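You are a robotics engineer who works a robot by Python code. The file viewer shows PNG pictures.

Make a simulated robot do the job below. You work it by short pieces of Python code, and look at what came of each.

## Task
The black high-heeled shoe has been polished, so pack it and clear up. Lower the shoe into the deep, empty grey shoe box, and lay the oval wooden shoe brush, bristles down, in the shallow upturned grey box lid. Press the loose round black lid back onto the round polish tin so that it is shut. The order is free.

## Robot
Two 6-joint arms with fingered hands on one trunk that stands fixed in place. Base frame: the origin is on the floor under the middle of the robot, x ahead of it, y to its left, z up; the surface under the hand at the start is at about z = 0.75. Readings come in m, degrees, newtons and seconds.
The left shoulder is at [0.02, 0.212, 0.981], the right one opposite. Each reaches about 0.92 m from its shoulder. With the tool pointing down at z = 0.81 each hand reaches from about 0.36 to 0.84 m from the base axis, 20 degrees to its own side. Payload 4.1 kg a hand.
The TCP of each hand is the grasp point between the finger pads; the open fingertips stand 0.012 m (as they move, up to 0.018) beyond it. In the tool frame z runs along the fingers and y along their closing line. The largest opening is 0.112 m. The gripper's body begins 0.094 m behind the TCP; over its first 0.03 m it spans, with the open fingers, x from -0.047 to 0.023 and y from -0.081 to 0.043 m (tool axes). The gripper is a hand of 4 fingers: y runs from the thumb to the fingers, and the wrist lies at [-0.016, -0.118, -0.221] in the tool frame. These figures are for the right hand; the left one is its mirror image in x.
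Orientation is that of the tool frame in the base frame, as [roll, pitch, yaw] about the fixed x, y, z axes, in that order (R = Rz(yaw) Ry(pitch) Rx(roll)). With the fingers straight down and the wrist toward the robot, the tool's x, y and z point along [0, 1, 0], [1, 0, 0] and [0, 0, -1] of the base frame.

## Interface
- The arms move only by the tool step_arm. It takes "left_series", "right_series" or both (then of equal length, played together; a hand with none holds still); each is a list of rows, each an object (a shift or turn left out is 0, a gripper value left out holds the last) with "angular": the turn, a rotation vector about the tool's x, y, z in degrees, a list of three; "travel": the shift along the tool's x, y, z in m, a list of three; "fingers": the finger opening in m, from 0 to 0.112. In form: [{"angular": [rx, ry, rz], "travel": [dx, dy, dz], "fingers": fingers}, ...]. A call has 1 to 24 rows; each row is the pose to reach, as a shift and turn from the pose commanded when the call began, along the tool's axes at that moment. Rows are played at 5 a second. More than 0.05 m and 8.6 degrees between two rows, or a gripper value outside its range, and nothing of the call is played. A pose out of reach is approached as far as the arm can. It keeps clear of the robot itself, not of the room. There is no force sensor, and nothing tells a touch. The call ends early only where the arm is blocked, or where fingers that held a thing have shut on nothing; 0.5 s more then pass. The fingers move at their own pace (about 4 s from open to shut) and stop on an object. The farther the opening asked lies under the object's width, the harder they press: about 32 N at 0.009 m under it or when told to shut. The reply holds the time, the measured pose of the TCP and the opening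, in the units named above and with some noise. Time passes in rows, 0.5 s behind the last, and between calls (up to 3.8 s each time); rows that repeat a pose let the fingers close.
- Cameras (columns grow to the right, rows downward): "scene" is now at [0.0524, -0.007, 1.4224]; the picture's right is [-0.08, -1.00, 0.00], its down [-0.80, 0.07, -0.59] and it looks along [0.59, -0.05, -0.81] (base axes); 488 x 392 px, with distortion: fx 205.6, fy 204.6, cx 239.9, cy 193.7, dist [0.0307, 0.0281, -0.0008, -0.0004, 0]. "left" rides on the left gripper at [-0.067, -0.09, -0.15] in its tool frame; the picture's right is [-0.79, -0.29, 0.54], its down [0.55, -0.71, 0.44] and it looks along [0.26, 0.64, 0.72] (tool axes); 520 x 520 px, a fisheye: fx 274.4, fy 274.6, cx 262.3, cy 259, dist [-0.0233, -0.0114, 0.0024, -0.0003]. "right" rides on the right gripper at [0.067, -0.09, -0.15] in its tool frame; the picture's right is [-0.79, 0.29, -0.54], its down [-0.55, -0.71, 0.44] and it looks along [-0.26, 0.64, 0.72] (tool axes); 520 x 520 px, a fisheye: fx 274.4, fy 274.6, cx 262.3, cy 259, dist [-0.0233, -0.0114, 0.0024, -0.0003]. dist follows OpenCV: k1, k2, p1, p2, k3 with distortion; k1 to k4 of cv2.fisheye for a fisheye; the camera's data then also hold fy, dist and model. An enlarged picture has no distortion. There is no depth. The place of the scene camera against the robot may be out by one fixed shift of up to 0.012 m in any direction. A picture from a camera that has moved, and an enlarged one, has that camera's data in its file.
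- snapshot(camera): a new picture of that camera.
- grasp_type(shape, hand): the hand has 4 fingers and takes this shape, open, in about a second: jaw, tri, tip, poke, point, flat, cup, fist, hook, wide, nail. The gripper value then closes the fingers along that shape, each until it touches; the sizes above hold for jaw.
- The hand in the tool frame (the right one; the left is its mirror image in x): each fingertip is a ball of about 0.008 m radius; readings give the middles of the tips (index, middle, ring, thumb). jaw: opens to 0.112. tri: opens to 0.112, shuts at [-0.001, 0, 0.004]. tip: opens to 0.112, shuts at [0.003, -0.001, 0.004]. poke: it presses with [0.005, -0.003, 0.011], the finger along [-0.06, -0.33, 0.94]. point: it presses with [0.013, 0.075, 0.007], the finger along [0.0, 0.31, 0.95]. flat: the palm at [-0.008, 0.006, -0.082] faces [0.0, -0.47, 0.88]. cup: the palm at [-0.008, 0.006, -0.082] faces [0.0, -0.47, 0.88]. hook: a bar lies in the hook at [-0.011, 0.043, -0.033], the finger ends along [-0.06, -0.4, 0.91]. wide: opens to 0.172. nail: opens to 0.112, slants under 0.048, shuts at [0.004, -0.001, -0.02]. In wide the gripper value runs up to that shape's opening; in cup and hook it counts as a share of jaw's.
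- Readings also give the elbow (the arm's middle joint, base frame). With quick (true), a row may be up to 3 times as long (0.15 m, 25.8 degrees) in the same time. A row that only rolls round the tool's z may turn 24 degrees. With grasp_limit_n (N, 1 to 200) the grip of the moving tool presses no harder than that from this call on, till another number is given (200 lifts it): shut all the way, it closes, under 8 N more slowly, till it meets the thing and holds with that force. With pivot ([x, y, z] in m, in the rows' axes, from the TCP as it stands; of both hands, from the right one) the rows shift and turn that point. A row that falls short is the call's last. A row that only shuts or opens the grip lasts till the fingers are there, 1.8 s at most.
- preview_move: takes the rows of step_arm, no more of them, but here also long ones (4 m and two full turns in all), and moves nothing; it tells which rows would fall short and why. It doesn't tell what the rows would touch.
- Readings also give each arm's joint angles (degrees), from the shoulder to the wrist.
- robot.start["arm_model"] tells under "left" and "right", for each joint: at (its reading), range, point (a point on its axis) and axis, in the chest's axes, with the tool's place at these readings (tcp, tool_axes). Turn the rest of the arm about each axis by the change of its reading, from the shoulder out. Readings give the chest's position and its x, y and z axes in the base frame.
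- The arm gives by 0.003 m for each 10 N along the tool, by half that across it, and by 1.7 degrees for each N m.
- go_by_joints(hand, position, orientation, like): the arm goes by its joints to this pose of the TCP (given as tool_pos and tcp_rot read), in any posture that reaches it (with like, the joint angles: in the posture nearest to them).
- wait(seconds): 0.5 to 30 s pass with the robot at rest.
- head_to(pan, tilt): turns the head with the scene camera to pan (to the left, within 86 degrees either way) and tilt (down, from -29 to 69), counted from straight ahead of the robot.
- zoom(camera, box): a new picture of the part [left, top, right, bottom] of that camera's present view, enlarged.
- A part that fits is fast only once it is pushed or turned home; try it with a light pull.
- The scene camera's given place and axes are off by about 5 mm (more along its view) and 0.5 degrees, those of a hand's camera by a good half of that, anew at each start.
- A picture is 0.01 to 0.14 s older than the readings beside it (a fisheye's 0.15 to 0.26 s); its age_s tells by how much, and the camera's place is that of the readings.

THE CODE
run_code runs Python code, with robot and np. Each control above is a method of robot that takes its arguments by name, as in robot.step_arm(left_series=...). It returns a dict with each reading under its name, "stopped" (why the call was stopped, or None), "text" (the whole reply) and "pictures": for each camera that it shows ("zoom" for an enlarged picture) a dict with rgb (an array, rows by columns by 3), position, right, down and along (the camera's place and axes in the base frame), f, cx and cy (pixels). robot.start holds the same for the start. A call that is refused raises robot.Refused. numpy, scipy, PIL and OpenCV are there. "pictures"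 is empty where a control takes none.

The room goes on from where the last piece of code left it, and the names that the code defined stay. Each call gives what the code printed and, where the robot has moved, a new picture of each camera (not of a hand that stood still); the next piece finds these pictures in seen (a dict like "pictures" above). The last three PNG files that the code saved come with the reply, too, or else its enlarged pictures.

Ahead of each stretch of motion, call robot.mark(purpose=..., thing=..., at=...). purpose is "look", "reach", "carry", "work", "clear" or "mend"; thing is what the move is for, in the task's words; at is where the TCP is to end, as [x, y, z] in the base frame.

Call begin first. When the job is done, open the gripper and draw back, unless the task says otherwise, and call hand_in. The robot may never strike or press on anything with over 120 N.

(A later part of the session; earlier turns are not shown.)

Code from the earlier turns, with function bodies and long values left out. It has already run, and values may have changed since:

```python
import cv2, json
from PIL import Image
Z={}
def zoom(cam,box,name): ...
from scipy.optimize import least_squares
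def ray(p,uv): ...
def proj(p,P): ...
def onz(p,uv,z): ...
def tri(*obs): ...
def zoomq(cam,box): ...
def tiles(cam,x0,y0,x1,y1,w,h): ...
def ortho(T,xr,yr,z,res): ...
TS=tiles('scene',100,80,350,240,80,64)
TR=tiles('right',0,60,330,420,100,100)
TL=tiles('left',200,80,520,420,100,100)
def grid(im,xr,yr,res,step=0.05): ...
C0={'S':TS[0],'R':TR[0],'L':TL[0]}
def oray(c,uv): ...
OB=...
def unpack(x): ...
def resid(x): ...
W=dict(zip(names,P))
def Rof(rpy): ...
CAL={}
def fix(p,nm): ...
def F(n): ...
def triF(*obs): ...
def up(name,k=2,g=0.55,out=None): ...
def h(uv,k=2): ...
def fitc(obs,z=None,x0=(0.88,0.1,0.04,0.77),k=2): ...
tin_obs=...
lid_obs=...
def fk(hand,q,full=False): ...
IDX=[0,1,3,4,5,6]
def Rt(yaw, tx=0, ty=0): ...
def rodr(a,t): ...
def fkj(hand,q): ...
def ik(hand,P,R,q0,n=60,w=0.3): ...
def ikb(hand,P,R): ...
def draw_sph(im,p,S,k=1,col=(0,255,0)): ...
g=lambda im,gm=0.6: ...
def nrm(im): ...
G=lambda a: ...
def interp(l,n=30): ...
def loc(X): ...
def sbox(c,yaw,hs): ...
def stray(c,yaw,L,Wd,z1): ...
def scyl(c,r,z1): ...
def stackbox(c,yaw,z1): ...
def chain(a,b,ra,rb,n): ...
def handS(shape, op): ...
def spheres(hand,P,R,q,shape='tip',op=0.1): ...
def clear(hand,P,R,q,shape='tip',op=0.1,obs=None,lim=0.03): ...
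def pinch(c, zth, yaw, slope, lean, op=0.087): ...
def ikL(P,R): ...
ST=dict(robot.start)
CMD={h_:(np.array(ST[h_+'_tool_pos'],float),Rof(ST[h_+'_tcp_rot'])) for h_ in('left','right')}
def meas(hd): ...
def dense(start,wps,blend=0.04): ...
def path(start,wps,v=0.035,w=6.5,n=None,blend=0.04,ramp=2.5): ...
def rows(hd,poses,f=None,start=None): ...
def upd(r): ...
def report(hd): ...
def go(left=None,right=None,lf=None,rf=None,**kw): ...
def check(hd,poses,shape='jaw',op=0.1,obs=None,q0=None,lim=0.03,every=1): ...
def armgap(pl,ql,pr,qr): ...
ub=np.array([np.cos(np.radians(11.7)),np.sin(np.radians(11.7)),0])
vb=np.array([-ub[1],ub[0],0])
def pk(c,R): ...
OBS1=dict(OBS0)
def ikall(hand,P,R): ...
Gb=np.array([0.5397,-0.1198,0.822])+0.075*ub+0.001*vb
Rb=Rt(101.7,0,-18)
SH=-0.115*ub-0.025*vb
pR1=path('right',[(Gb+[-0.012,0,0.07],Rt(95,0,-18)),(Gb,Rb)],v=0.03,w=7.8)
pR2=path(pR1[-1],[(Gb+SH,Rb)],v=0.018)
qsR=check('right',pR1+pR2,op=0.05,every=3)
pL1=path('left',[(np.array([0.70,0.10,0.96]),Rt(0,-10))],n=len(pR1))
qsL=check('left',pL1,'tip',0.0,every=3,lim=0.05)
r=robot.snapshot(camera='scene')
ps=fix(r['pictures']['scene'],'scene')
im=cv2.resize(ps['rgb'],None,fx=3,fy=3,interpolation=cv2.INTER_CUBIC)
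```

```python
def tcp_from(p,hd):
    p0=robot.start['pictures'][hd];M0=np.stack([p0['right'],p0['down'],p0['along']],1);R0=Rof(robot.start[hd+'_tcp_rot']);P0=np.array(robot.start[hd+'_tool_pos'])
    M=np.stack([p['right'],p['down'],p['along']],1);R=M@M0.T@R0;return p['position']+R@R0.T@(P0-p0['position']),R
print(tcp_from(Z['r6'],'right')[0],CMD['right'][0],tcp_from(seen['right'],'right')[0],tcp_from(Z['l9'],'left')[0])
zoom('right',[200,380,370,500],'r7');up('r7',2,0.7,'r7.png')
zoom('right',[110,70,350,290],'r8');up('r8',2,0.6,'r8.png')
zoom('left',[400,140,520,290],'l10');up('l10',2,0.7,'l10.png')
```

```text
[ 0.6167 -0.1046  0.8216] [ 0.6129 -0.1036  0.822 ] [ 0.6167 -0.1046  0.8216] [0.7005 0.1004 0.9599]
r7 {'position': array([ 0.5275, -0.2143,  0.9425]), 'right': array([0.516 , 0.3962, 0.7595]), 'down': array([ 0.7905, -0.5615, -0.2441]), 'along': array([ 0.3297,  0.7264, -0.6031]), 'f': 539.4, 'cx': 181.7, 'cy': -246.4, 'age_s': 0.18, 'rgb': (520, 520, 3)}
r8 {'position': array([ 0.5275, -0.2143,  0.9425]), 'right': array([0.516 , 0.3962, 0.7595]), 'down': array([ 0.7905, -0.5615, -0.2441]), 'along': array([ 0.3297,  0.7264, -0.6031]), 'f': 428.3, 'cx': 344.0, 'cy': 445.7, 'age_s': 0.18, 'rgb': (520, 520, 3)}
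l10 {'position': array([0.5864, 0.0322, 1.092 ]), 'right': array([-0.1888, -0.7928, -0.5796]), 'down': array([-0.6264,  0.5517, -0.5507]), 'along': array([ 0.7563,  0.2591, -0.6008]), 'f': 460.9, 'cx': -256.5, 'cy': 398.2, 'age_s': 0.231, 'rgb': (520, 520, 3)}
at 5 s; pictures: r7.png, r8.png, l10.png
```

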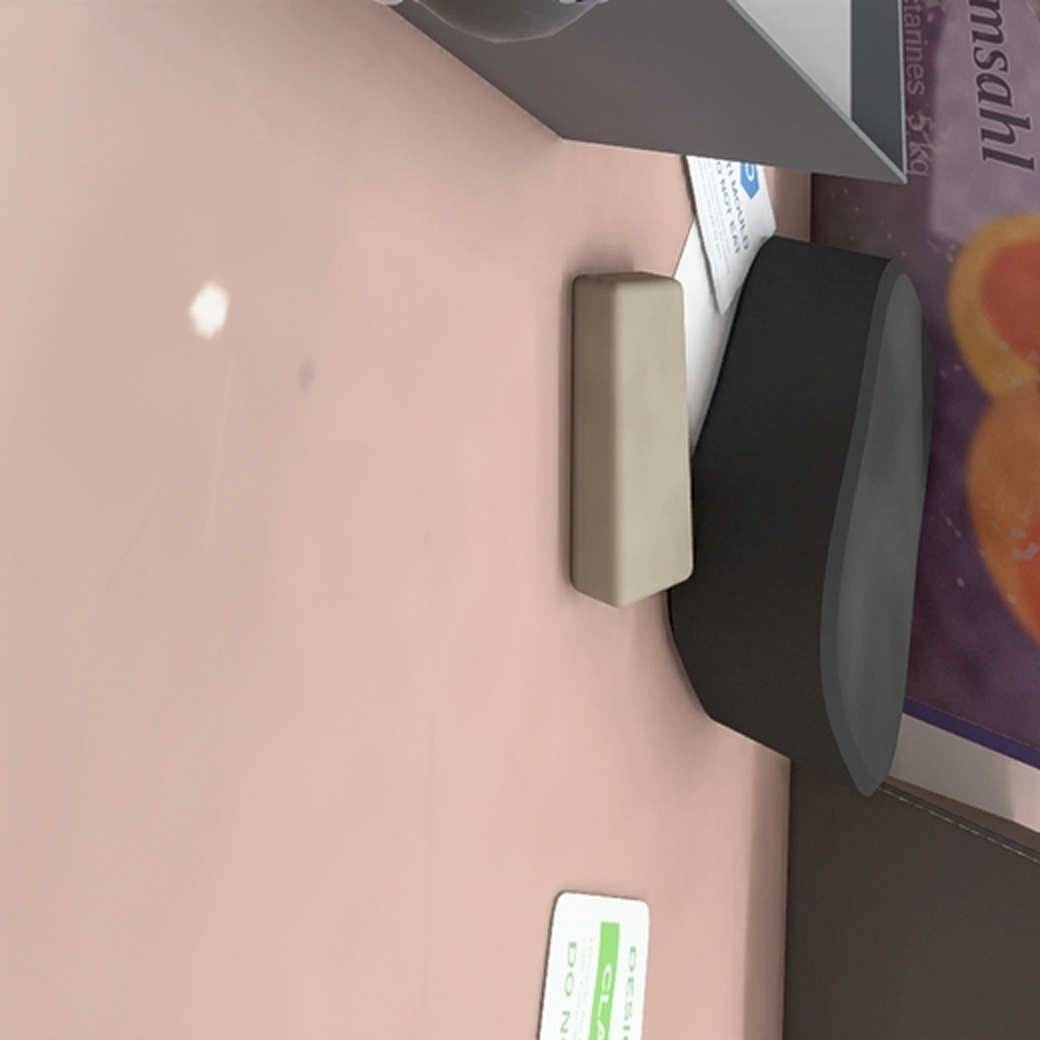

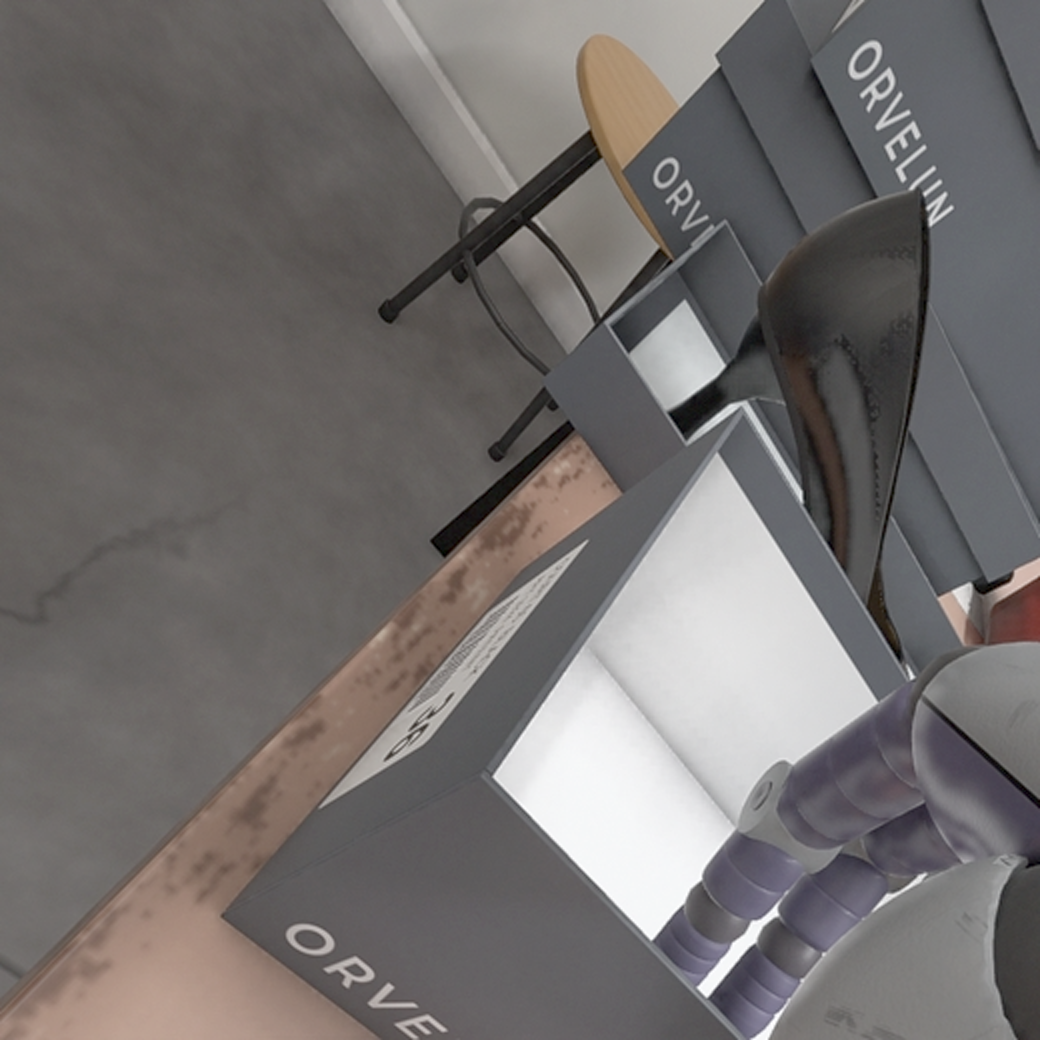

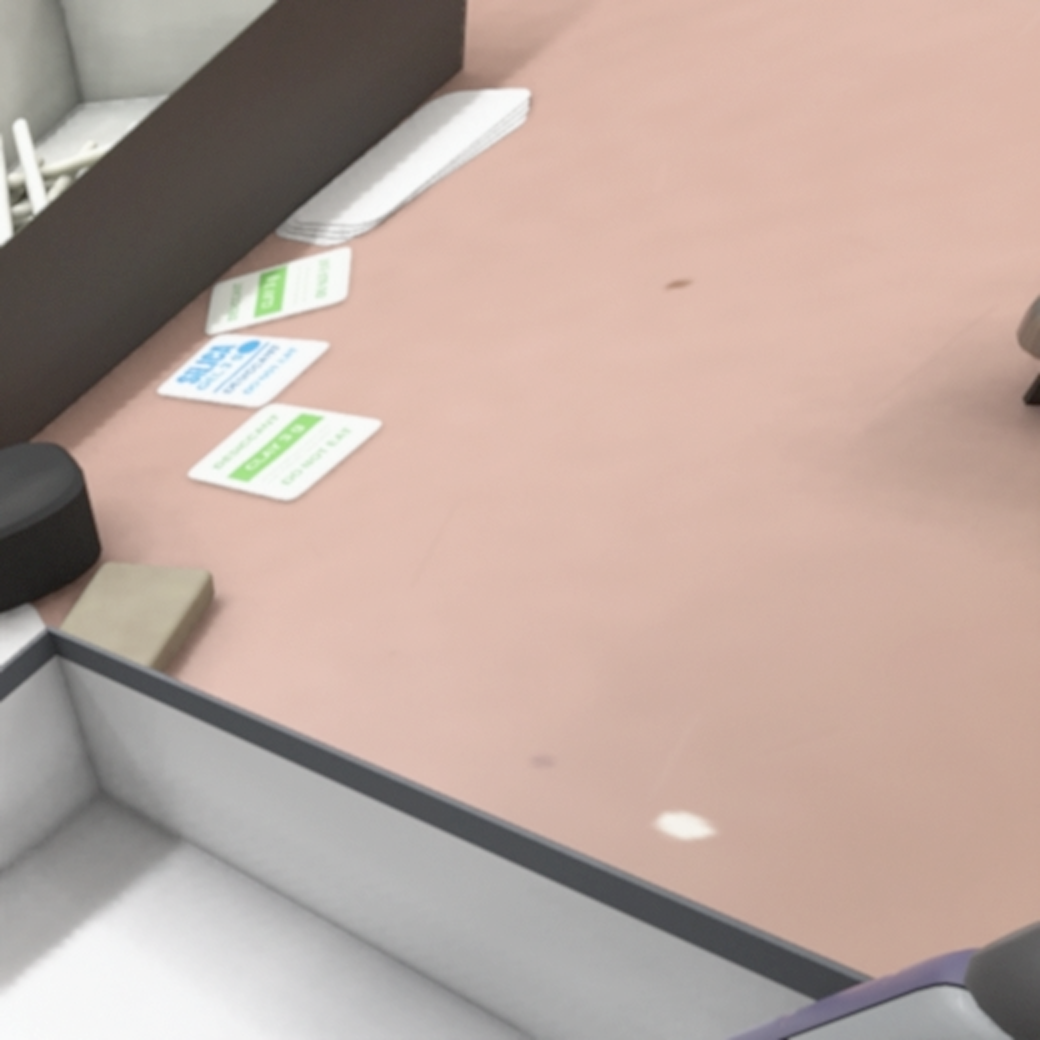

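```python
STN={'S0':('scene',TS[0]),'R0':('right',TR[0]),'L0':('left',TL[0]),'R1':('right',Z['r6']),'L1':('left',Z['l9'])}
def camdir(p,d): return np.linalg.solve(np.stack([p['right'],p['down'],p['along']],1),d)
OBSV=[];HGT={}
for n,(hh,ob) in OB.items():
    HGT[n]=hh
    for c,uv in ob.items(): OBSV.append((n,c+'0',camdir(C0[c],oray(c,uv)[1])))
HGT.update(sil=0.001,clay=0.001,cc=0.001)
def addo(st,pic,k,**kw):
    for n,uv in kw.items(): OBSV.append((n,st,camdir(Z[pic],ray(pic,h(uv,k))[1])));HGT.setdefault(n,None)
addo('L1','l9',2,amr=(892,42),cc=(417,913),bfl=(476,640),B=(135,152))
addo('L0','l1',2,B=(245,244));addo('R0','r1',2,B=(724,405));addo('S0','s3',2,B=(402,86))
addo('L1','l10',2,wd=(685,825),dd=(542,761),bd=(678,284),clay=(276,447),bfr=(49,626))
addo('R1','r7',2,wd=(210,309),dd=(306,375),bfr=(906,184),bfrb=(563,139))
addo('R1','r8',2,bnr=(483,774),bnl=(745,405),bnrb=(221,915),lnr=(602,322))
CIR=[]
def addc(nm,st,pic,k,l):
    for uv in l: CIR.append((nm,st,camdir(Z[pic],ray(pic,h(uv,k))[1])))
for (pic,l),st in zip(tin_obs,('R0','L0','S0')): addc(0,st,pic,2,l)
addc(0,'L1','l9',2,[(390,365),(410,275),(480,188),(570,131),(660,115),(740,138),(795,200),(806,260),(775,350),(700,435),(620,478),(540,491),(460,474),(410,425)])
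for (pic,l),st in zip(lid_obs,('R0','L0','S0')): addc(1,st,pic,2,l)
addc(1,'L1','l9',2,[(250,444),(310,472),(343,535),(346,590),(325,655),(290,712),(240,762),(180,453),(130,480)])
def BA():
    names=list(HGT);I={n:i for i,n in enumerate(names)};sts=list(STN);cams=['scene','right','left'];ns=len(sts)
    def un(x): return x[:18].reshape(3,6),x[18:18+6*ns].reshape(ns,6),x[18+6*ns],x[19+6*ns:27+6*ns].reshape(2,4),x[27+6*ns:].reshape(-1,3)
    def f(x):
        c,sn,zt,ci,P=un(x);r=[];pose={}
        for j,s_ in enumerate(sts):
            nm,p=STN[s_];M=np.stack([p['right'],p['down'],p['along']],1);k=cams.index(nm)
            pose[s_]=(p['position']+M@c[k,:3]+sn[j,:3],cv2.Rodrigues(sn[j,3:].copy())[0]@M@cv2.Rodrigues(c[k,3:].copy())[0])
        for n,s_,d in OBSV:
            o,M=pose[s_];r+=list(np.cross(M@d,P[I[n]]-o)/0.0005)
        for k,s_,d in CIR:
            o,M=pose[s_];dd=M@d;X=o+dd*(ci[k,3]-o[2])/dd[2];r.append((np.linalg.norm(X[:2]-ci[k,:2])-ci[k,2])/0.001)
        for n in names:
            if HGT[n] is not None: r.append((P[I[n],2]-zt-HGT[n])/(0.0003 if HGT[n]==0 else 0.001))
        for a,b in(('bfl','bfr'),('bfl','bnl'),('bnl','bnr'),('lfl','lfr'),('lfr','lnr')): r.append((P[I[a],2]-P[I[b],2])/0.0003)
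        for a,b in(('bnl','bnlb'),('bnr','bnrb'),('bfr','bfrb')): r+=list((P[I[a],:2]-P[I[b],:2])/0.0007)
        r+=list(c[0,:3]/0.007)+list(c[0,3:]/np.radians(0.4))+list(c[1:,:3].ravel()/0.0022)+list(c[1:,3:].ravel()/np.radians(0.25))
        r+=list(sn[:,:3].ravel()/0.001)+list(sn[:,3:].ravel()/np.radians(0.1));r.append((zt-0.75)/0.005)
        return np.array(r)
    x0=np.concatenate([np.zeros(18+6*ns),[0.75,0.881,0.063,0.041,0.776,0.875,0.164,0.037,0.77],np.concatenate([W.get(n,np.array([0.85,0,0.78])) for n in names])])
    s=least_squares(f,x0,max_nfev=15);c,sn,zt,ci,P=un(s.x);sd=un(np.sqrt(np.diag(np.linalg.inv(s.jac.T@s.jac))))
    print('cost',s.cost,'table',zt,sd[2]);print(c[:,:3],np.degrees(c[:,3:]));print(sn[:,:3]);print(ci,sd[3])
    for k,nm in enumerate(cams): CAL[nm]=(c[k,:3],c[k,3:])
    W.update(zip(names,P));return ci
HGT['bfrb']=0
ci=BA()
for n in('bnr','bfr','bnl','bfl','lnr','wd'): print(n,W[n])
```

```text
cost 62.496205788547186 table 0.7496117835891255 0.0020484270931497937
[[-0.0031  0.0025  0.0056]
 [ 0.0008  0.001   0.0013]
 [-0.0009 -0.0013 -0.0009]] [[-0.2807  0.0331  0.2097]
 [ 0.0175 -0.2204  0.0072]
 [-0.029   0.0474 -0.2833]]
[[ 0.      0.0001 -0.0001]
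 [-0.0001 -0.0002 -0.0003]
 [ 0.0003  0.0003  0.0002]
 [-0.      0.0002  0.0001]
 [-0.0002 -0.0003  0.0001]]
[[0.8835 0.0638 0.0413 0.7742]
 [0.8758 0.1642 0.0377 0.7688]] [[0.0021 0.0015 0.0003 0.0024]
 [0.0021 0.0017 0.0002 0.0023]]
bnr [ 0.5414 -0.1208  0.844 ]
bfr [ 0.8089 -0.0651  0.8441]
bnl [0.5083 0.0363 0.8441]
bfl [0.7762 0.0926 0.8441]
lnr [0.4529 0.1104 0.7836]
wd [ 0.7103 -0.1595  0.7496]
at 5 s; pictures: none, as the robot has not moved
```

```python
CMD['right']=(np.array([0.6163,-0.103,0.8218]),CMD['right'][1]);CMD['left']=(np.array([0.6994,0.1001,0.9596]),CMD['left'][1])
Gb=CMD['right'][0]-0.001*vb
robot.mark(purpose='work',thing='deep grey shoe box',at=(Gb+SH).tolist())
r=go(right=[(Gb,Rb)]*2,rf=0.0,grasp_limit_n=15)
print(ST['right_fingertips'])
if ST['right_gripper_width']<0.006:
    r=go(right=[(Gb+SH*t,Rb) for t in(0.02,0.055)])
    print(ST['right_fingertips'])
zoom('left',[260,230,370,345],'l11');im=up('l11',2,0.6)
draw_sph(im,F('l11'),[(W['bfl'],0.001),(W['cc'],0.001),(W['amr'],0.001)],2,(255,0,0));Image.fromarray(im).save('l11.png')
```

```text
right pos [ 0.6168 -0.1041  0.823 ] err mm [ 0.3 -0.1  1.2] deg [0.2 0.  0.1] w 0.0122 q [-5.8, 53.0, 0.0, 67.8, 24.5, 52.4, -117.2]
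t 6.3 stopped None
[[0.0063, 0.0118, 0.0049], [-0.0109, 0.0144, 0.0039], [-0.0295, 0.0125, 0.0014], [0.0005, -0.0159, 0.0025]]
l11 {'position': array([0.5862, 0.0323, 1.0923]), 'right': array([-0.1881, -0.7929, -0.5796]), 'down': array([-0.6257,  0.5516, -0.5516]), 'along': array([ 0.757 ,  0.2589, -0.5999]), 'f': 1136.2, 'cx': 18.9, 'cy': 127.7, 'age_s': 0.248, 'rgb': (520, 520, 3)}
at 6 s; pictures: scene, right, l11.png
```

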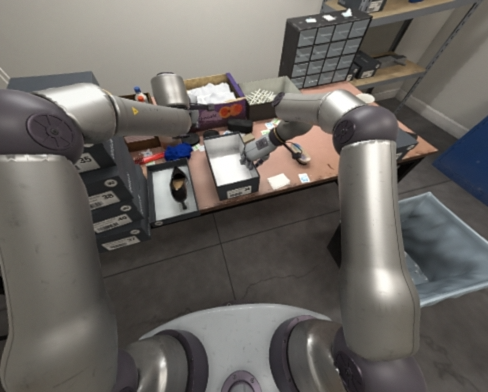

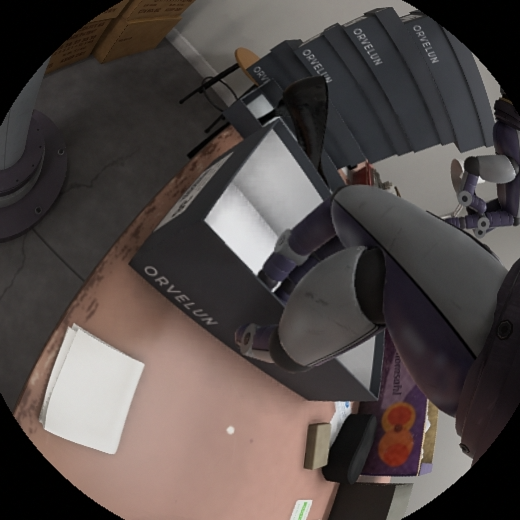

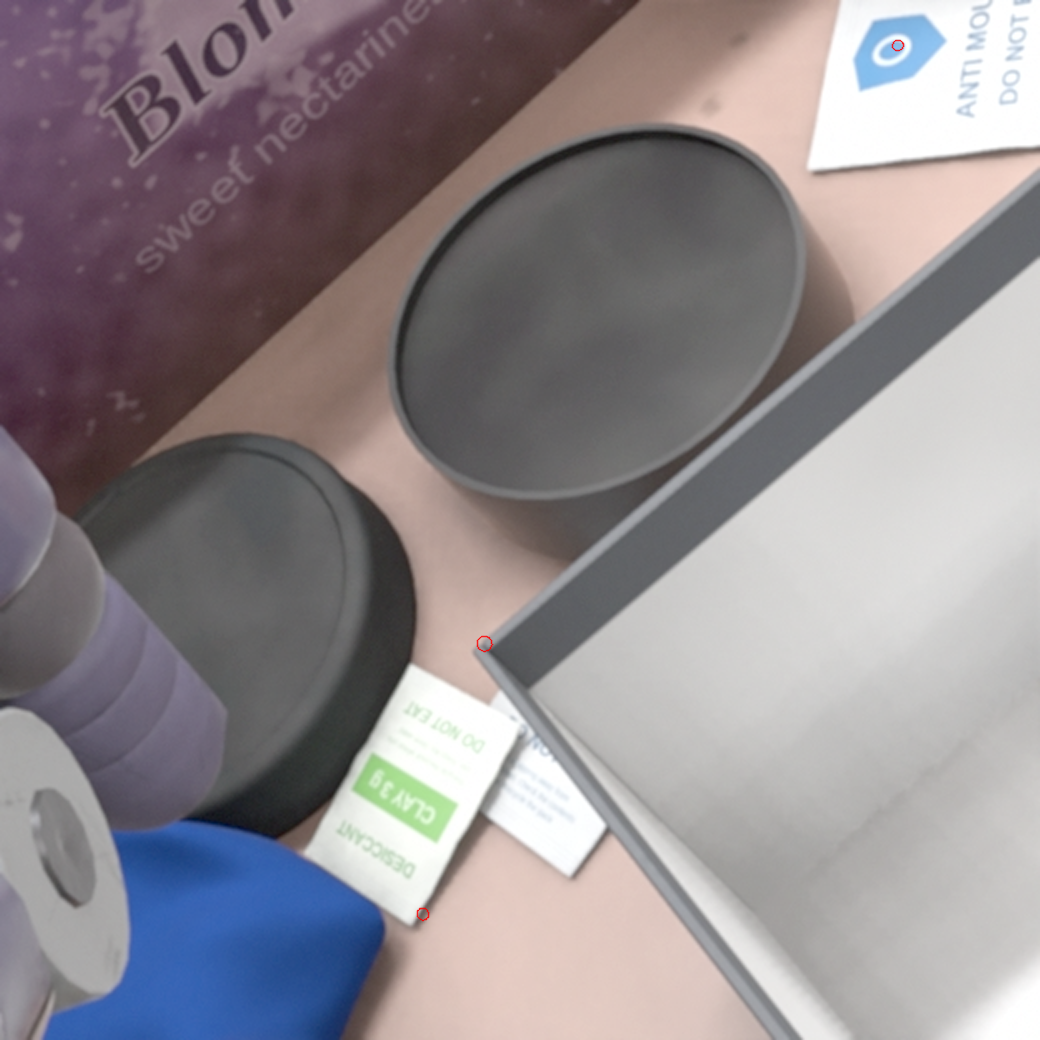

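```python
r=go(right=[(Gb+SH*t,Rb) for t in(0.003,0.02,0.055)],rf=0.0)
print(ST['right_fingertips'])
zoom('left',[260,230,370,345],'l11');im=up('l11',2,0.6)
draw_sph(im,F('l11'),[(W['bfl'],0.001),(W['cc'],0.001),(W['amr'],0.001)],2,(255,0,0));Image.fromarray(im).save('l11.png')
```

```text
right pos [ 0.6086 -0.1071  0.8212] err mm [-2.  -0.5 -0.6] deg [0.2 0.  0.1] w 0.0 q [-5.6, 51.9, 0.0, 70.3, 25.0, 51.3, -118.0]
t 7.7 stopped None
[[0.006, 0.0053, 0.0051], [-0.0115, 0.0051, 0.003], [-0.0285, 0.0037, 0.0], [0.0006, -0.0089, 0.0033]]
l11 {'position': array([0.5862, 0.0323, 1.0923]), 'right': array([-0.1881, -0.793 , -0.5795]), 'down': array([-0.6258,  0.5515, -0.5516]), 'along': array([ 0.757 ,  0.2589, -0.6   ]), 'f': 1136.2, 'cx': 18.9, 'cy': 127.7, 'age_s': 0.248, 'rgb': (520, 520, 3)}
at 8 s; pictures: scene, right, l11.png
```

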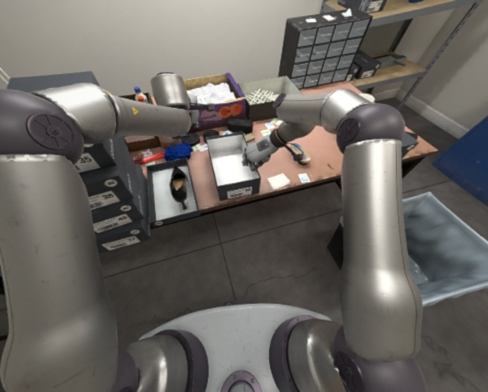

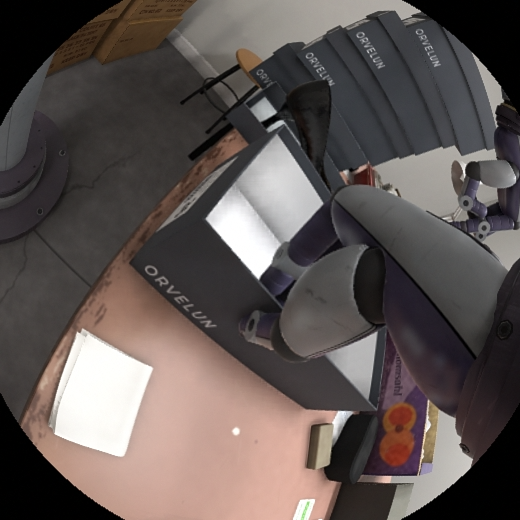

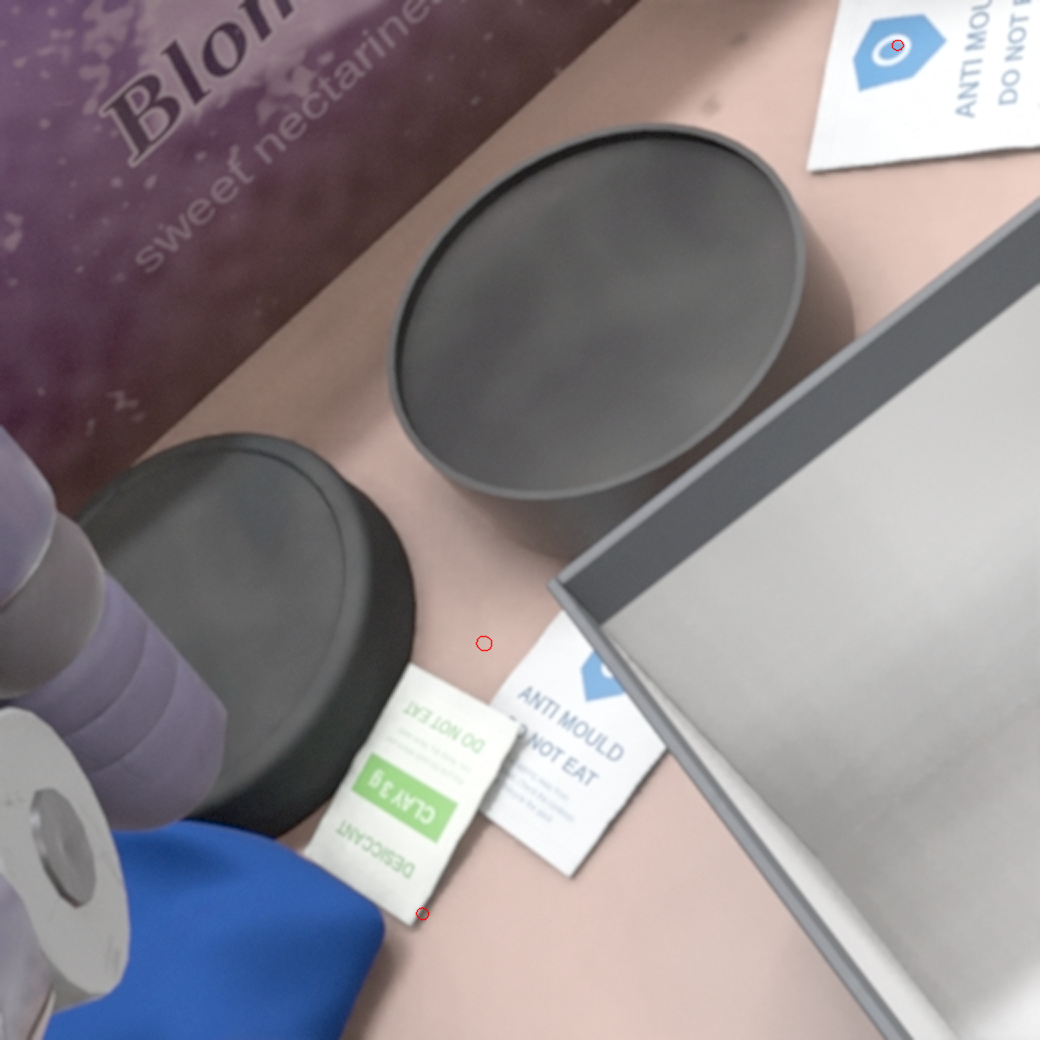

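```python
print(onz(F('l11'),h((549,583)),0.844),W['bfl']+SH*0.055)
TIP=np.array(ST['left_fingertips'][0]);print(ST['left_fingertips'])
_hs=handS
def handS(shape,op):
    if shape!='poke': return _hs(shape,op)
    S=[s for s in _hs('tip',0.0) if s[0] in('palm','wrist','cam')]
    S+=[('f0',c,r_) for c,r_ in chain((0.006,-0.001,0.003),(0.01,0.025,-0.04),0.008,0.011,6)+chain((0.01,0.025,-0.04),(0.011,0.028,-0.084),0.011,0.013,4)]
    for i,x in((1,-0.011),(2,-0.031)): S+=[('f%d'%i,c,r_) for c,r_ in chain((x,0.028,-0.084),(x,0.02,-0.04),0.013,0.012,4)+chain((x,0.02,-0.04),(x,-0.018,-0.033),0.012,0.01,4)]
    S+=[('thumb',c,r_) for c,r_ in chain((0.007,-0.004,-0.045),(0.01,-0.022,-0.028),0.008,0.012,3)+chain((0.01,-0.022,-0.028),(0.005,-0.042,-0.056),0.012,0.014,4)+chain((0.003,-0.042,-0.072),(0,-0.04,-0.1),0.02,0.018,3)]
    return S
def boxobs(G,dyaw):
    c=np.array([0.6587,-0.0143])-Gb[:2];c=rodr(np.array([0,0,1.]),np.radians(dyaw))[:2,:2]@c+G[:2];return stray(c,11.7+dyaw,0.274,0.16,0.845)
OBS1['box']=boxobs(Gb+SH,-3.5)
tin0=np.array([0.883,0.0638]);tin1=np.array([0.787,0.008]);dd=(tin1-tin0)/np.linalg.norm(tin1-tin0)
cA=np.array([*(tin0+0.027*dd),0.780]);cB=np.array([*(tin1+0.031*dd),0.780])
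RA=Rt(0,-22);RB=Rt(-5,-8)
pL2=path('left',[pk(cA+[0,0,0.05],RA),pk(cA+[0,0,0.012],RA)],v=0.025,n=12)
pR2=path('right',[(Gb+SH,Rb)],v=0.02)
q=ST['left_joint angles']
for i,(P,R) in enumerate(pL2):
    q,e=ik('left',P,R,q);o=dict(OBS1);o['box']=boxobs(pR2[min(i,len(pR2)-1)][0],-3.5);print(i,P,q[IDX].round(0),round(e*1000,1),clear('left',P,R,q,'poke',0,o,0.04))
pL3=path(pk(cA,RA),[pk(cB,RB)],v=0.015)
_=check('left',pL3,'poke',0,OBS1,q,0.04)
print(robot.preview_move(left_series=rows('left',pL2+[pk(cA,RA)]+pL3))['text'])
```

```text
[0.7793 0.081  0.844 ] [0.7702 0.09   0.8441]
[[-0.0061, -0.0011, 0.0032], [0.0117, -0.0161, -0.0354], [0.0268, -0.0206, -0.0458], [-0.0066, -0.0044, -0.0454]]
0 [0.7033 0.099  0.9565] [-16.  42.  92. -87.  25.  84.] 0.0 {}
1 [0.7149 0.0959 0.9473] [-15.  44.  90. -91.  25.  87.] 0.0 {}
2 [0.7344 0.0905 0.932 ] [-14.  48.  87. -96.  24.  91.] 0.0 {}
3 [0.7538 0.0852 0.9167] [ -13.   51.   83. -100.   23.   94.] 0.0 {}
4 [0.7732 0.0799 0.9014] [ -12.   55.   78. -104.   23.   97.] 0.0 {'stack': ('fore', 38)}
5 [0.7926 0.0746 0.8861] [ -12.   60.   73. -106.   22.   98.] 0.0 {}
6 [0.8121 0.0693 0.8708] [ -11.   64.   67. -107.   22.   98.] 0.0 {'stack': ('upper', 38)}
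7 [0.8315 0.064  0.8554] [ -11.   69.   60. -106.   21.   96.] 0.0 {'stack': ('upper', 40)}
8 [0.8492 0.0591 0.8381] [ -11.   75.   52. -103.   20.   92.] 0.0 {'stack': ('upper', 35)}
9 [0.8594 0.0563 0.8156] [ -10.   80.   45. -101.   19.   90.] 0.0 {}
10 [0.8595 0.0563 0.8004] [  -9.   81.   44. -105.   19.   93.] 0.0 {'box': ('hub', 35)}
11 [0.8595 0.0563 0.7954] [  -9.   82.   44. -106.   19.   94.] 0.0 {'stack': ('upper', 40), 'box': ('hub', 32)}
0 [0.857 0.055 0.783] [  -9.   83.   44. -108.   19.   96.]  {'stack': ('upper', 39), 'box': ('hub', 28), 'shoe': ('fore', 34)}
1 [0.85  0.051 0.783] [  -9.   81.   47. -109.   19.   97.]  {'stack': ('upper', 37), 'box': ('hub', 30), 'shoe': ('fore', 38)}
2 [0.839 0.044 0.783] [ -10.   79.   52. -109.   20.   98.]  {'stack': ('upper', 37), 'box': ('hub', 33)}
3 [0.828 0.037 0.783] [ -10.   77.   55. -109.   20.   98.]  {'stack': ('upper', 37), 'box': ('hub', 34)}
4 [0.816 0.031 0.783] [ -11.   76.   58. -107.   20.   98.]  {'box': ('hub', 36)}
5 [0.805 0.024 0.783] [ -12.   74.   61. -105.   21.   96.]  {'box': ('wrist', 38)}
6 [0.793 0.017 0.783] [ -13.   73.   64. -103.   21.   95.]  {'box': ('thumb', 32)}
7 [0.782 0.011 0.783] [ -14.   72.   66. -100.   21.   93.]  {'box': ('thumb', 22)}
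8 [0.77  0.004 0.783] [-15.  71.  68. -97.  22.  91.]  {'box': ('thumb', 11)}
9 [ 0.764 -0.     0.783] [-16.  70.  69. -95.  22.  90.]  {'box': ('thumb', 5)}
10 [ 0.761 -0.002  0.783] [-16.  70.  69. -95.  22.  89.]  {'box': ('thumb', 3)}
every row is in reach
left fingertips at the last pose, as now bent (base frame): [[0.76, -0.007, 0.781], [0.741, 0.012, 0.816], [0.737, 0.028, 0.825], [0.75, -0.007, 0.828]]
at 8 s; pictures: scene
```

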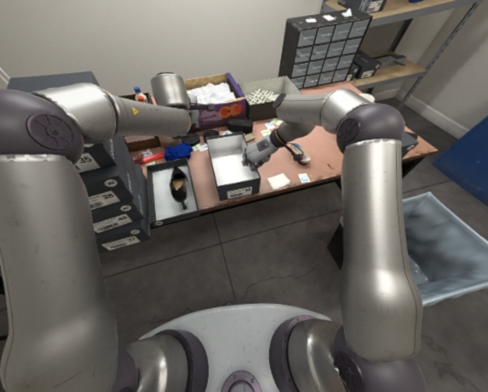

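```python
SH=-0.13*ub-0.025*vb;OBS1['box']=boxobs(Gb+SH,-3.5);RB=Rt(-5,-2)
pR2=path('right',[(Gb+SH,Rb)],v=0.02)
robot.mark(purpose='reach',thing='round polish tin',at=pk(cA,RA)[0].tolist())
r=go(left=pL2,right=pR2)
print(ST['left_fingertips'],fkj('left',ST['left_joint angles'])[0])
def circ(im,p,c,rad,k=2,col=(255,0,0),n=None):
    th=np.linspace(0,2*np.pi,48);a=np.array([1,0,0.]);b=np.array([0,1,0.])
    if n is not None: b=np.cross(n,a);b/=np.linalg.norm(b);a=np.cross(b,n)
    uv=(proj(p,np.array(c)+rad*(np.outer(np.cos(th),a)+np.outer(np.sin(th),b)))+.5)*k-.5
    for x in uv: cv2.circle(im,tuple(int(round(t)) for t in x),1,col,-1)
def zat(cam,P,half,name,k=2,gm=0.55):
    p=robot.snapshot(camera=cam)['pictures'][cam];c=proj(fix(p,cam),P)[0];H_,W_=p['rgb'].shape[:2]
    Z[name]=zoomq(cam,[max(0,c[0]-half),max(0,c[1]-half),min(W_,c[0]+half),min(H_,c[1]+half)]);return up(name,k,gm)
def save(im,n): Image.fromarray(im).save(n+'.png')
im=zat('left',[0.865,0.07,0.775],90,'l12');circ(im,F('l12'),[*tin0,0.7745],0.0413)
P,R=CMD['left'];draw_sph(im,F('l12'),[(P+R@np.array(ST['left_fingertips'][0]),0.008)],2);save(im,'l12');print(tcp_from(Z['l12'],'left')[0])
im=zat('right',[0.86,0.06,0.79],45,'r9');save(im,'r9')
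```

```text
left pos [0.8588 0.0574 0.7972] err mm [-0.7  1.1  1.8] deg [-0.  -0.2 -0. ] w 0.0003 q [-9.1, 81.7, 0.0, 44.4, -106.8, 18.9, 95.0]
right pos [ 0.4924 -0.1548  0.8216] err mm [-1.9  0.  -0.2] deg [ 0.1  0.  -0.1] w 0.0 q [-0.7, 36.2, 0.0, 100.4, 31.9, 40.3, -132.4]
t 10.4 stopped None
[[-0.0061, -0.0011, 0.0032], [0.0117, -0.0161, -0.0354], [0.0268, -0.0206, -0.0458], [-0.0066, -0.0044, -0.0454]] [0.8593 0.0567 0.7955]
[0.8583 0.0569 0.7953]
at 10 s; pictures: scene, right, left, l12.png, r9.png
```

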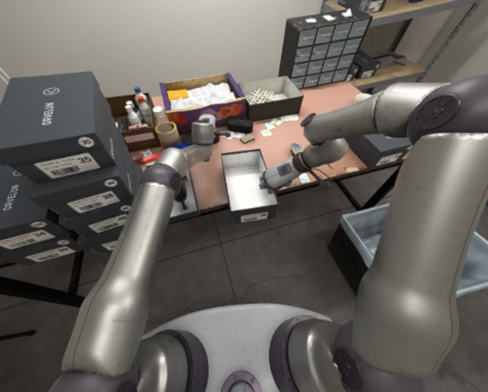

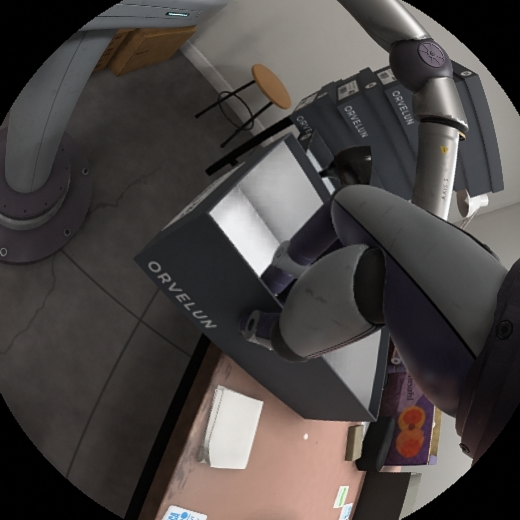

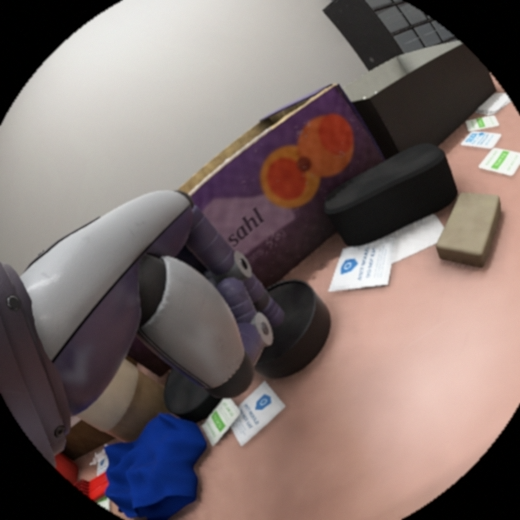

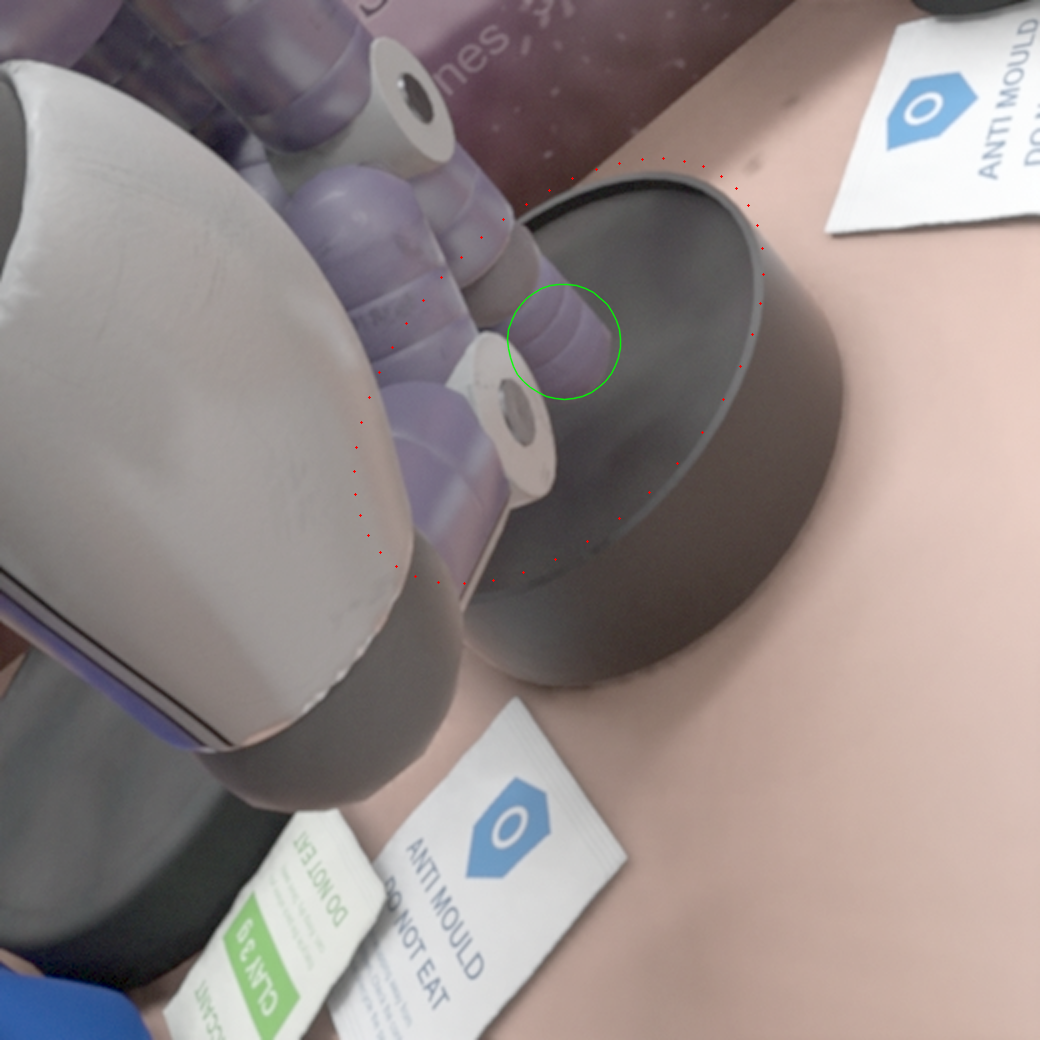

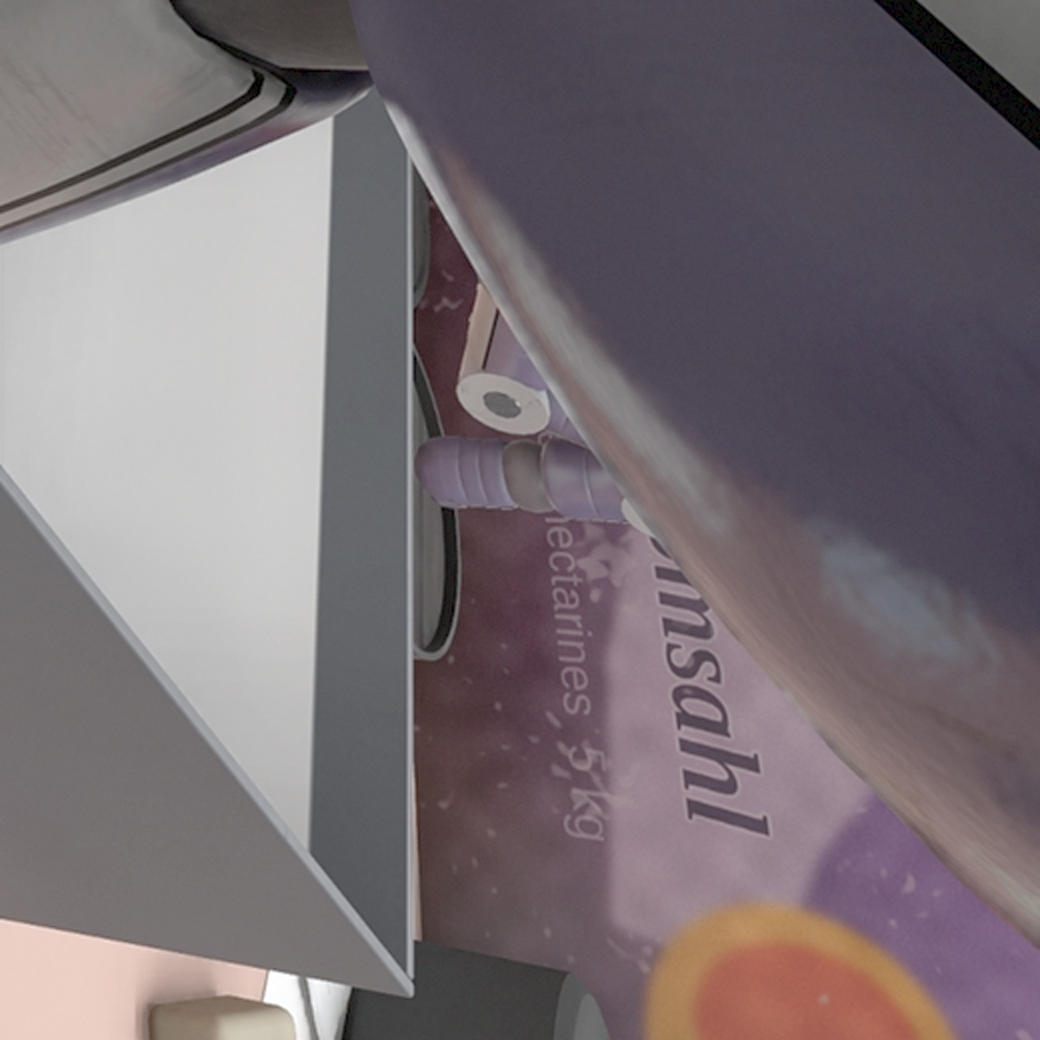

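```python
STN['L2']=('left',Z['l12'])
addo('L2','l12',2,amr=(923,109),amc=(827,234),sd1=(754,163),sd2=(792,101),clc=(385,881))
addo('L1','l9',2,amc=(808,163),sd1=(712,97),sd2=(741,34),clc=(523,712));HGT.update(sd1=0,sd2=0)
addo('L0','l1',2,amc=(789,248),sd2=(733,151),clc=(561,660));addo('R0','r1',2,amc=(864,775),sd2=(890,727))
addc(0,'L2','l12',2,[(525,216),(580,184),(650,170),(705,182),(745,218),(764,290),(752,360),(718,432),(670,492),(610,545),(540,583),(480,596)])
ci=BA()
print('tin bottom',fitc([('l12',[(836,345),(844,400),(828,480),(780,565),(720,628),(640,672),(570,687),(510,675)])],z=0.75))
print('polish edge',fitc([('l12',[(535,232),(580,204),(640,191),(690,194)]),('l9',[(430,258),(490,195),(570,146),(650,131),(700,135)])]))
print('sachet',[onz(F('l12'),h(uv),0.751) for uv in((517,699),(627,858))])
zoom('scene',[205,135,305,230],'s12');save(up('s12',2,0.7),'s12')
```

```text
cost 324.60488720189204 table 0.7514844444577798 0.0018660498235327902
[[-0.0023 -0.0006  0.0086]
 [ 0.0007  0.0005  0.002 ]
 [-0.0007 -0.0036 -0.0006]] [[-0.4481  0.0046  0.1826]
 [-0.0784 -0.2094  0.0175]
 [-0.3535  0.1291 -0.2257]]
[[ 0.0001  0.     -0.0001]
 [-0.0003 -0.0003 -0.0007]
 [ 0.0013 -0.      0.0001]
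 [-0.0002  0.0005  0.0004]
 [-0.0009 -0.0001  0.0002]
 [ 0.     -0.0001  0.0001]]
[[0.8818 0.0632 0.0411 0.7739]
 [0.8746 0.1631 0.0374 0.7682]] [[0.0017 0.0014 0.0002 0.002 ]
 [0.0019 0.0016 0.0002 0.0021]]
tin bottom (array([0.8798, 0.0637, 0.0408, 0.77  ]), np.float64(0.0002238882517503829))
polish edge (array([0.8933, 0.0666, 0.041 , 0.762 ]), np.float64(0.001529234428692669))
sachet [array([0.8445, 0.09  , 0.751 ]), array([0.8147, 0.0747, 0.751 ])]
s12 {'position': array([ 0.0523, -0.007 ,  1.4224]), 'right': array([-0.0848, -0.9964,  0.    ]), 'down': array([-0.8028,  0.0683, -0.5923]), 'along': array([ 0.5901, -0.0502, -0.8057]), 'f': 845.3, 'cx': 182.0, 'cy': 241.6, 'age_s': 0.016, 'rgb': (392, 488, 3)}
at 10 s; pictures: s12.png
```

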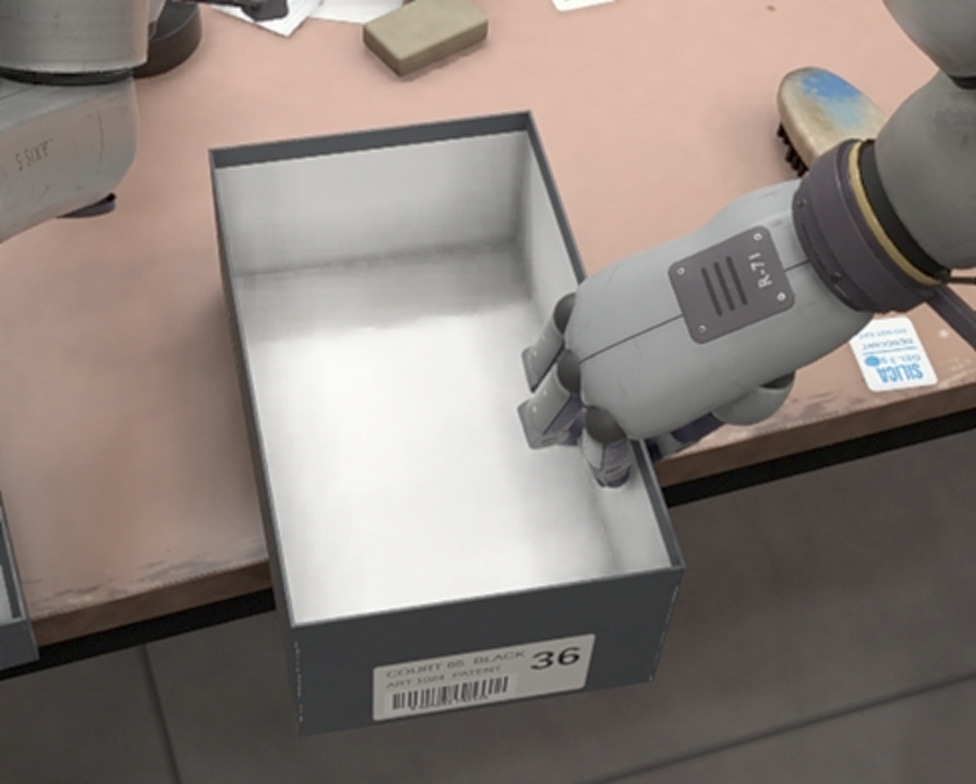

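```python
OBSV[:]=[o for o in OBSV if not(o[0]=='sd2' and o[1] in('L0','R0'))]
ci=BA()
print('tin bottom',fitc([('l12',[(836,345),(844,400),(828,480),(780,565),(720,628),(640,672),(570,687),(510,675)])],z=0.75))
for z in(0.770,0.771,0.772): print(z,[round(np.linalg.norm(onz(F('l12'),h(uv),z)[:2]-ci[0,:2]),4) for uv in[(535,232),(580,204),(640,191),(690,194)]])
print('box',[onz(F('s12'),h(uv),0.844) for uv in((208,150),(531,110),(685,568),(292,627))])
```

```text
cost 72.67890714623277 table 0.7487495448431125 0.0018726059586213096
[[-0.0029  0.0025  0.0062]
 [ 0.0005  0.0009  0.0021]
 [-0.0008 -0.0017 -0.0005]] [[-0.3147 -0.012   0.1884]
 [ 0.018  -0.2857 -0.0048]
 [-0.0833  0.0206 -0.308 ]]
[[ 0.      0.0001 -0.0001]
 [-0.0001 -0.0002 -0.0004]
 [-0.      0.0004 -0.    ]
 [ 0.      0.0003  0.0001]
 [-0.0007  0.0001 -0.0003]
 [ 0.0007 -0.0006  0.0008]]
[[0.8832 0.0644 0.0414 0.7734]
 [0.8757 0.1649 0.0377 0.7678]] [[0.0017 0.0014 0.0002 0.002 ]
 [0.0019 0.0016 0.0002 0.0021]]
tin bottom (array([0.879 , 0.0642, 0.0406, 0.77  ]), np.float64(0.0002135007984007467))
0.77 [np.float64(0.0381), np.float64(0.0391), np.float64(0.0381), np.float64(0.0382)]
0.771 [np.float64(0.0366), np.float64(0.0378), np.float64(0.0371), np.float64(0.0377)]
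0.772 [np.float64(0.035), np.float64(0.0365), np.float64(0.0363), np.float64(0.0373)]
box [array([0.6757, 0.0192, 0.844 ]), array([ 0.6901, -0.142 ,  0.844 ]), array([ 0.4149, -0.1645,  0.844 ]), array([ 0.4013, -0.0048,  0.844 ])]
at 10 s; pictures: none, as the robot has not moved
```

```python
OBS1['box']=stray((0.5455,-0.073),5,0.275,0.161,0.845)
tin0=np.array([0.8815,0.064])
SACH=np.array([(0.8445,0.09),(0.8147,0.0747),(0.793,0.113),(0.802,0.1445),(0.815,0.157),(0.84,0.125)])
def dsach(c): return -cv2.pointPolygonTest((SACH*1000).astype(np.float32),(float(c[0]*1000),float(c[1]*1000)),True)/1000
def tract(c,fs,L):
    out=[];c=np.array(c)
    for f_ in fs:
        d=f_-c;n=np.linalg.norm(d)
        if n>L: c=c+d*(1-L/n)
        out.append(c)
    return np.array(out)
zf=0.779
cA=np.array([0.859,0.049,zf])
wp=[pk((0.80,0.008,zf),Rt(-3,-9)),pk((0.752,0.02,zf),Rt(-8,1)),pk((0.742,0.12,zf),Rt(-8,1))]
pD=path(pk(cA,RA),wp,v=0.014,blend=0.025,ramp=3)
fs=np.array([(P+R@TIP)[:2] for P,R in [pk(cA,RA)]+pD]);tr=tract(tin0,interp(fs,10),0.0325)
print(tr[-1],min(dsach(c) for c in tr),len(pD))
_=check('left',pD,'poke',0,OBS1,None,0.035)
```

```text
[0.7483 0.0879] 0.04226845761858808 19
0 [0.857 0.054 0.782] [  -9.   83.   44. -108.   19.   96.]  {'box': ('cam', 35), 'shoe': ('fore', 34)}
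1 [0.852 0.05  0.782] [ -10.   82.   46. -105.   19.   94.]  {'box': ('hub', 34)}
2 [0.843 0.044 0.782] [ -11.   81.   48. -101.   20.   90.]  {'box': ('hub', 32)}
3 [0.832 0.036 0.782] [-12.  80.  50. -94.  21.  85.]  {'box': ('hub', 31)}
4 [0.821 0.028 0.782] [-13.  79.  51. -87.  22.  79.]  {'box': ('hub', 34)}
5 [0.81  0.022 0.782] [-15.  78.  52. -79.  23.  72.]  {}
6 [0.797 0.019 0.782] [-16.  77.  52. -71.  24.  65.]  {}
7 [0.784 0.019 0.782] [-17.  75.  53. -64.  25.  57.]  {}
8 [0.771 0.022 0.782] [-17.  74.  54. -57.  27.  50.]  {'box': ('thumb', 30)}
9 [0.76  0.029 0.782] [-17.  73.  56. -52.  28.  45.]  {'box': ('thumb', 24)}
10 [0.754 0.041 0.782] [-16.  71.  58. -51.  27.  43.]  {'box': ('thumb', 24)}
11 [0.751 0.054 0.782] [-15.  70.  60. -51.  26.  43.]  {'box': ('thumb', 31)}
12 [0.75  0.067 0.782] [-14.  68.  62. -52.  25.  43.]  {}
13 [0.749 0.08  0.782] [-13.  67.  64. -53.  24.  43.]  {'cloth': ('f2', 34)}
14 [0.747 0.093 0.782] [-12.  66.  66. -54.  23.  43.]  {'cloth': ('f2', 27)}
15 [0.746 0.106 0.782] [-11.  65.  68. -54.  22.  43.]  {'boxlid': ('f2', 32), 'cloth': ('f2', 23)}
16 [0.745 0.117 0.782] [-10.  64.  69. -54.  21.  42.]  {'stack': ('upper', 31), 'boxlid': ('f2', 25), 'cloth': ('f0', 22)}
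17 [0.744 0.124 0.782] [ -9.  64.  69. -54.  21.  42.]  {'stack': ('upper', 28), 'boxlid': ('f2', 22), 'cloth': ('f0', 16)}
18 [0.744 0.126 0.782] [ -9.  64.  69. -54.  21.  42.]  {'stack': ('upper', 28), 'boxlid': ('f2', 21), 'cloth': ('f0', 14)}
at 10 s; pictures: none, as the robot has not moved
```

```python
robot.mark(purpose='work',thing='round polish tin',at=wp[-1][0].tolist())
p1=path('left',[(*pk(cA,RA),0.002),pk((0.83,0.029,zf),Rt(-1.5,-16))],v=0.009,ramp=2)
r=go(left=p1);print(ST['left_fingertips'][0],fkj('left',ST['left_joint angles'])[0]-CMD['left'][0])
im=zat('left',[0.84,0.05,0.775],90,'l13');circ(im,F('l13'),[0.857,0.047,0.774],0.0413);save(im,'l13')
```

```text
left pos [0.8305 0.0346 0.7835] err mm [ 0.2 -0.5  1.1] deg [ 0.1 -0.2  0.1] w 0.0003 q [-11.9, 79.3, 0.0, 50.5, -96.4, 20.7, 87.0]
t 12.4 stopped None
[-0.0056, -0.0004, 0.0046] [ 0.0007 -0.0003 -0.0001]
at 12 s; pictures: scene, left, l13.png
```

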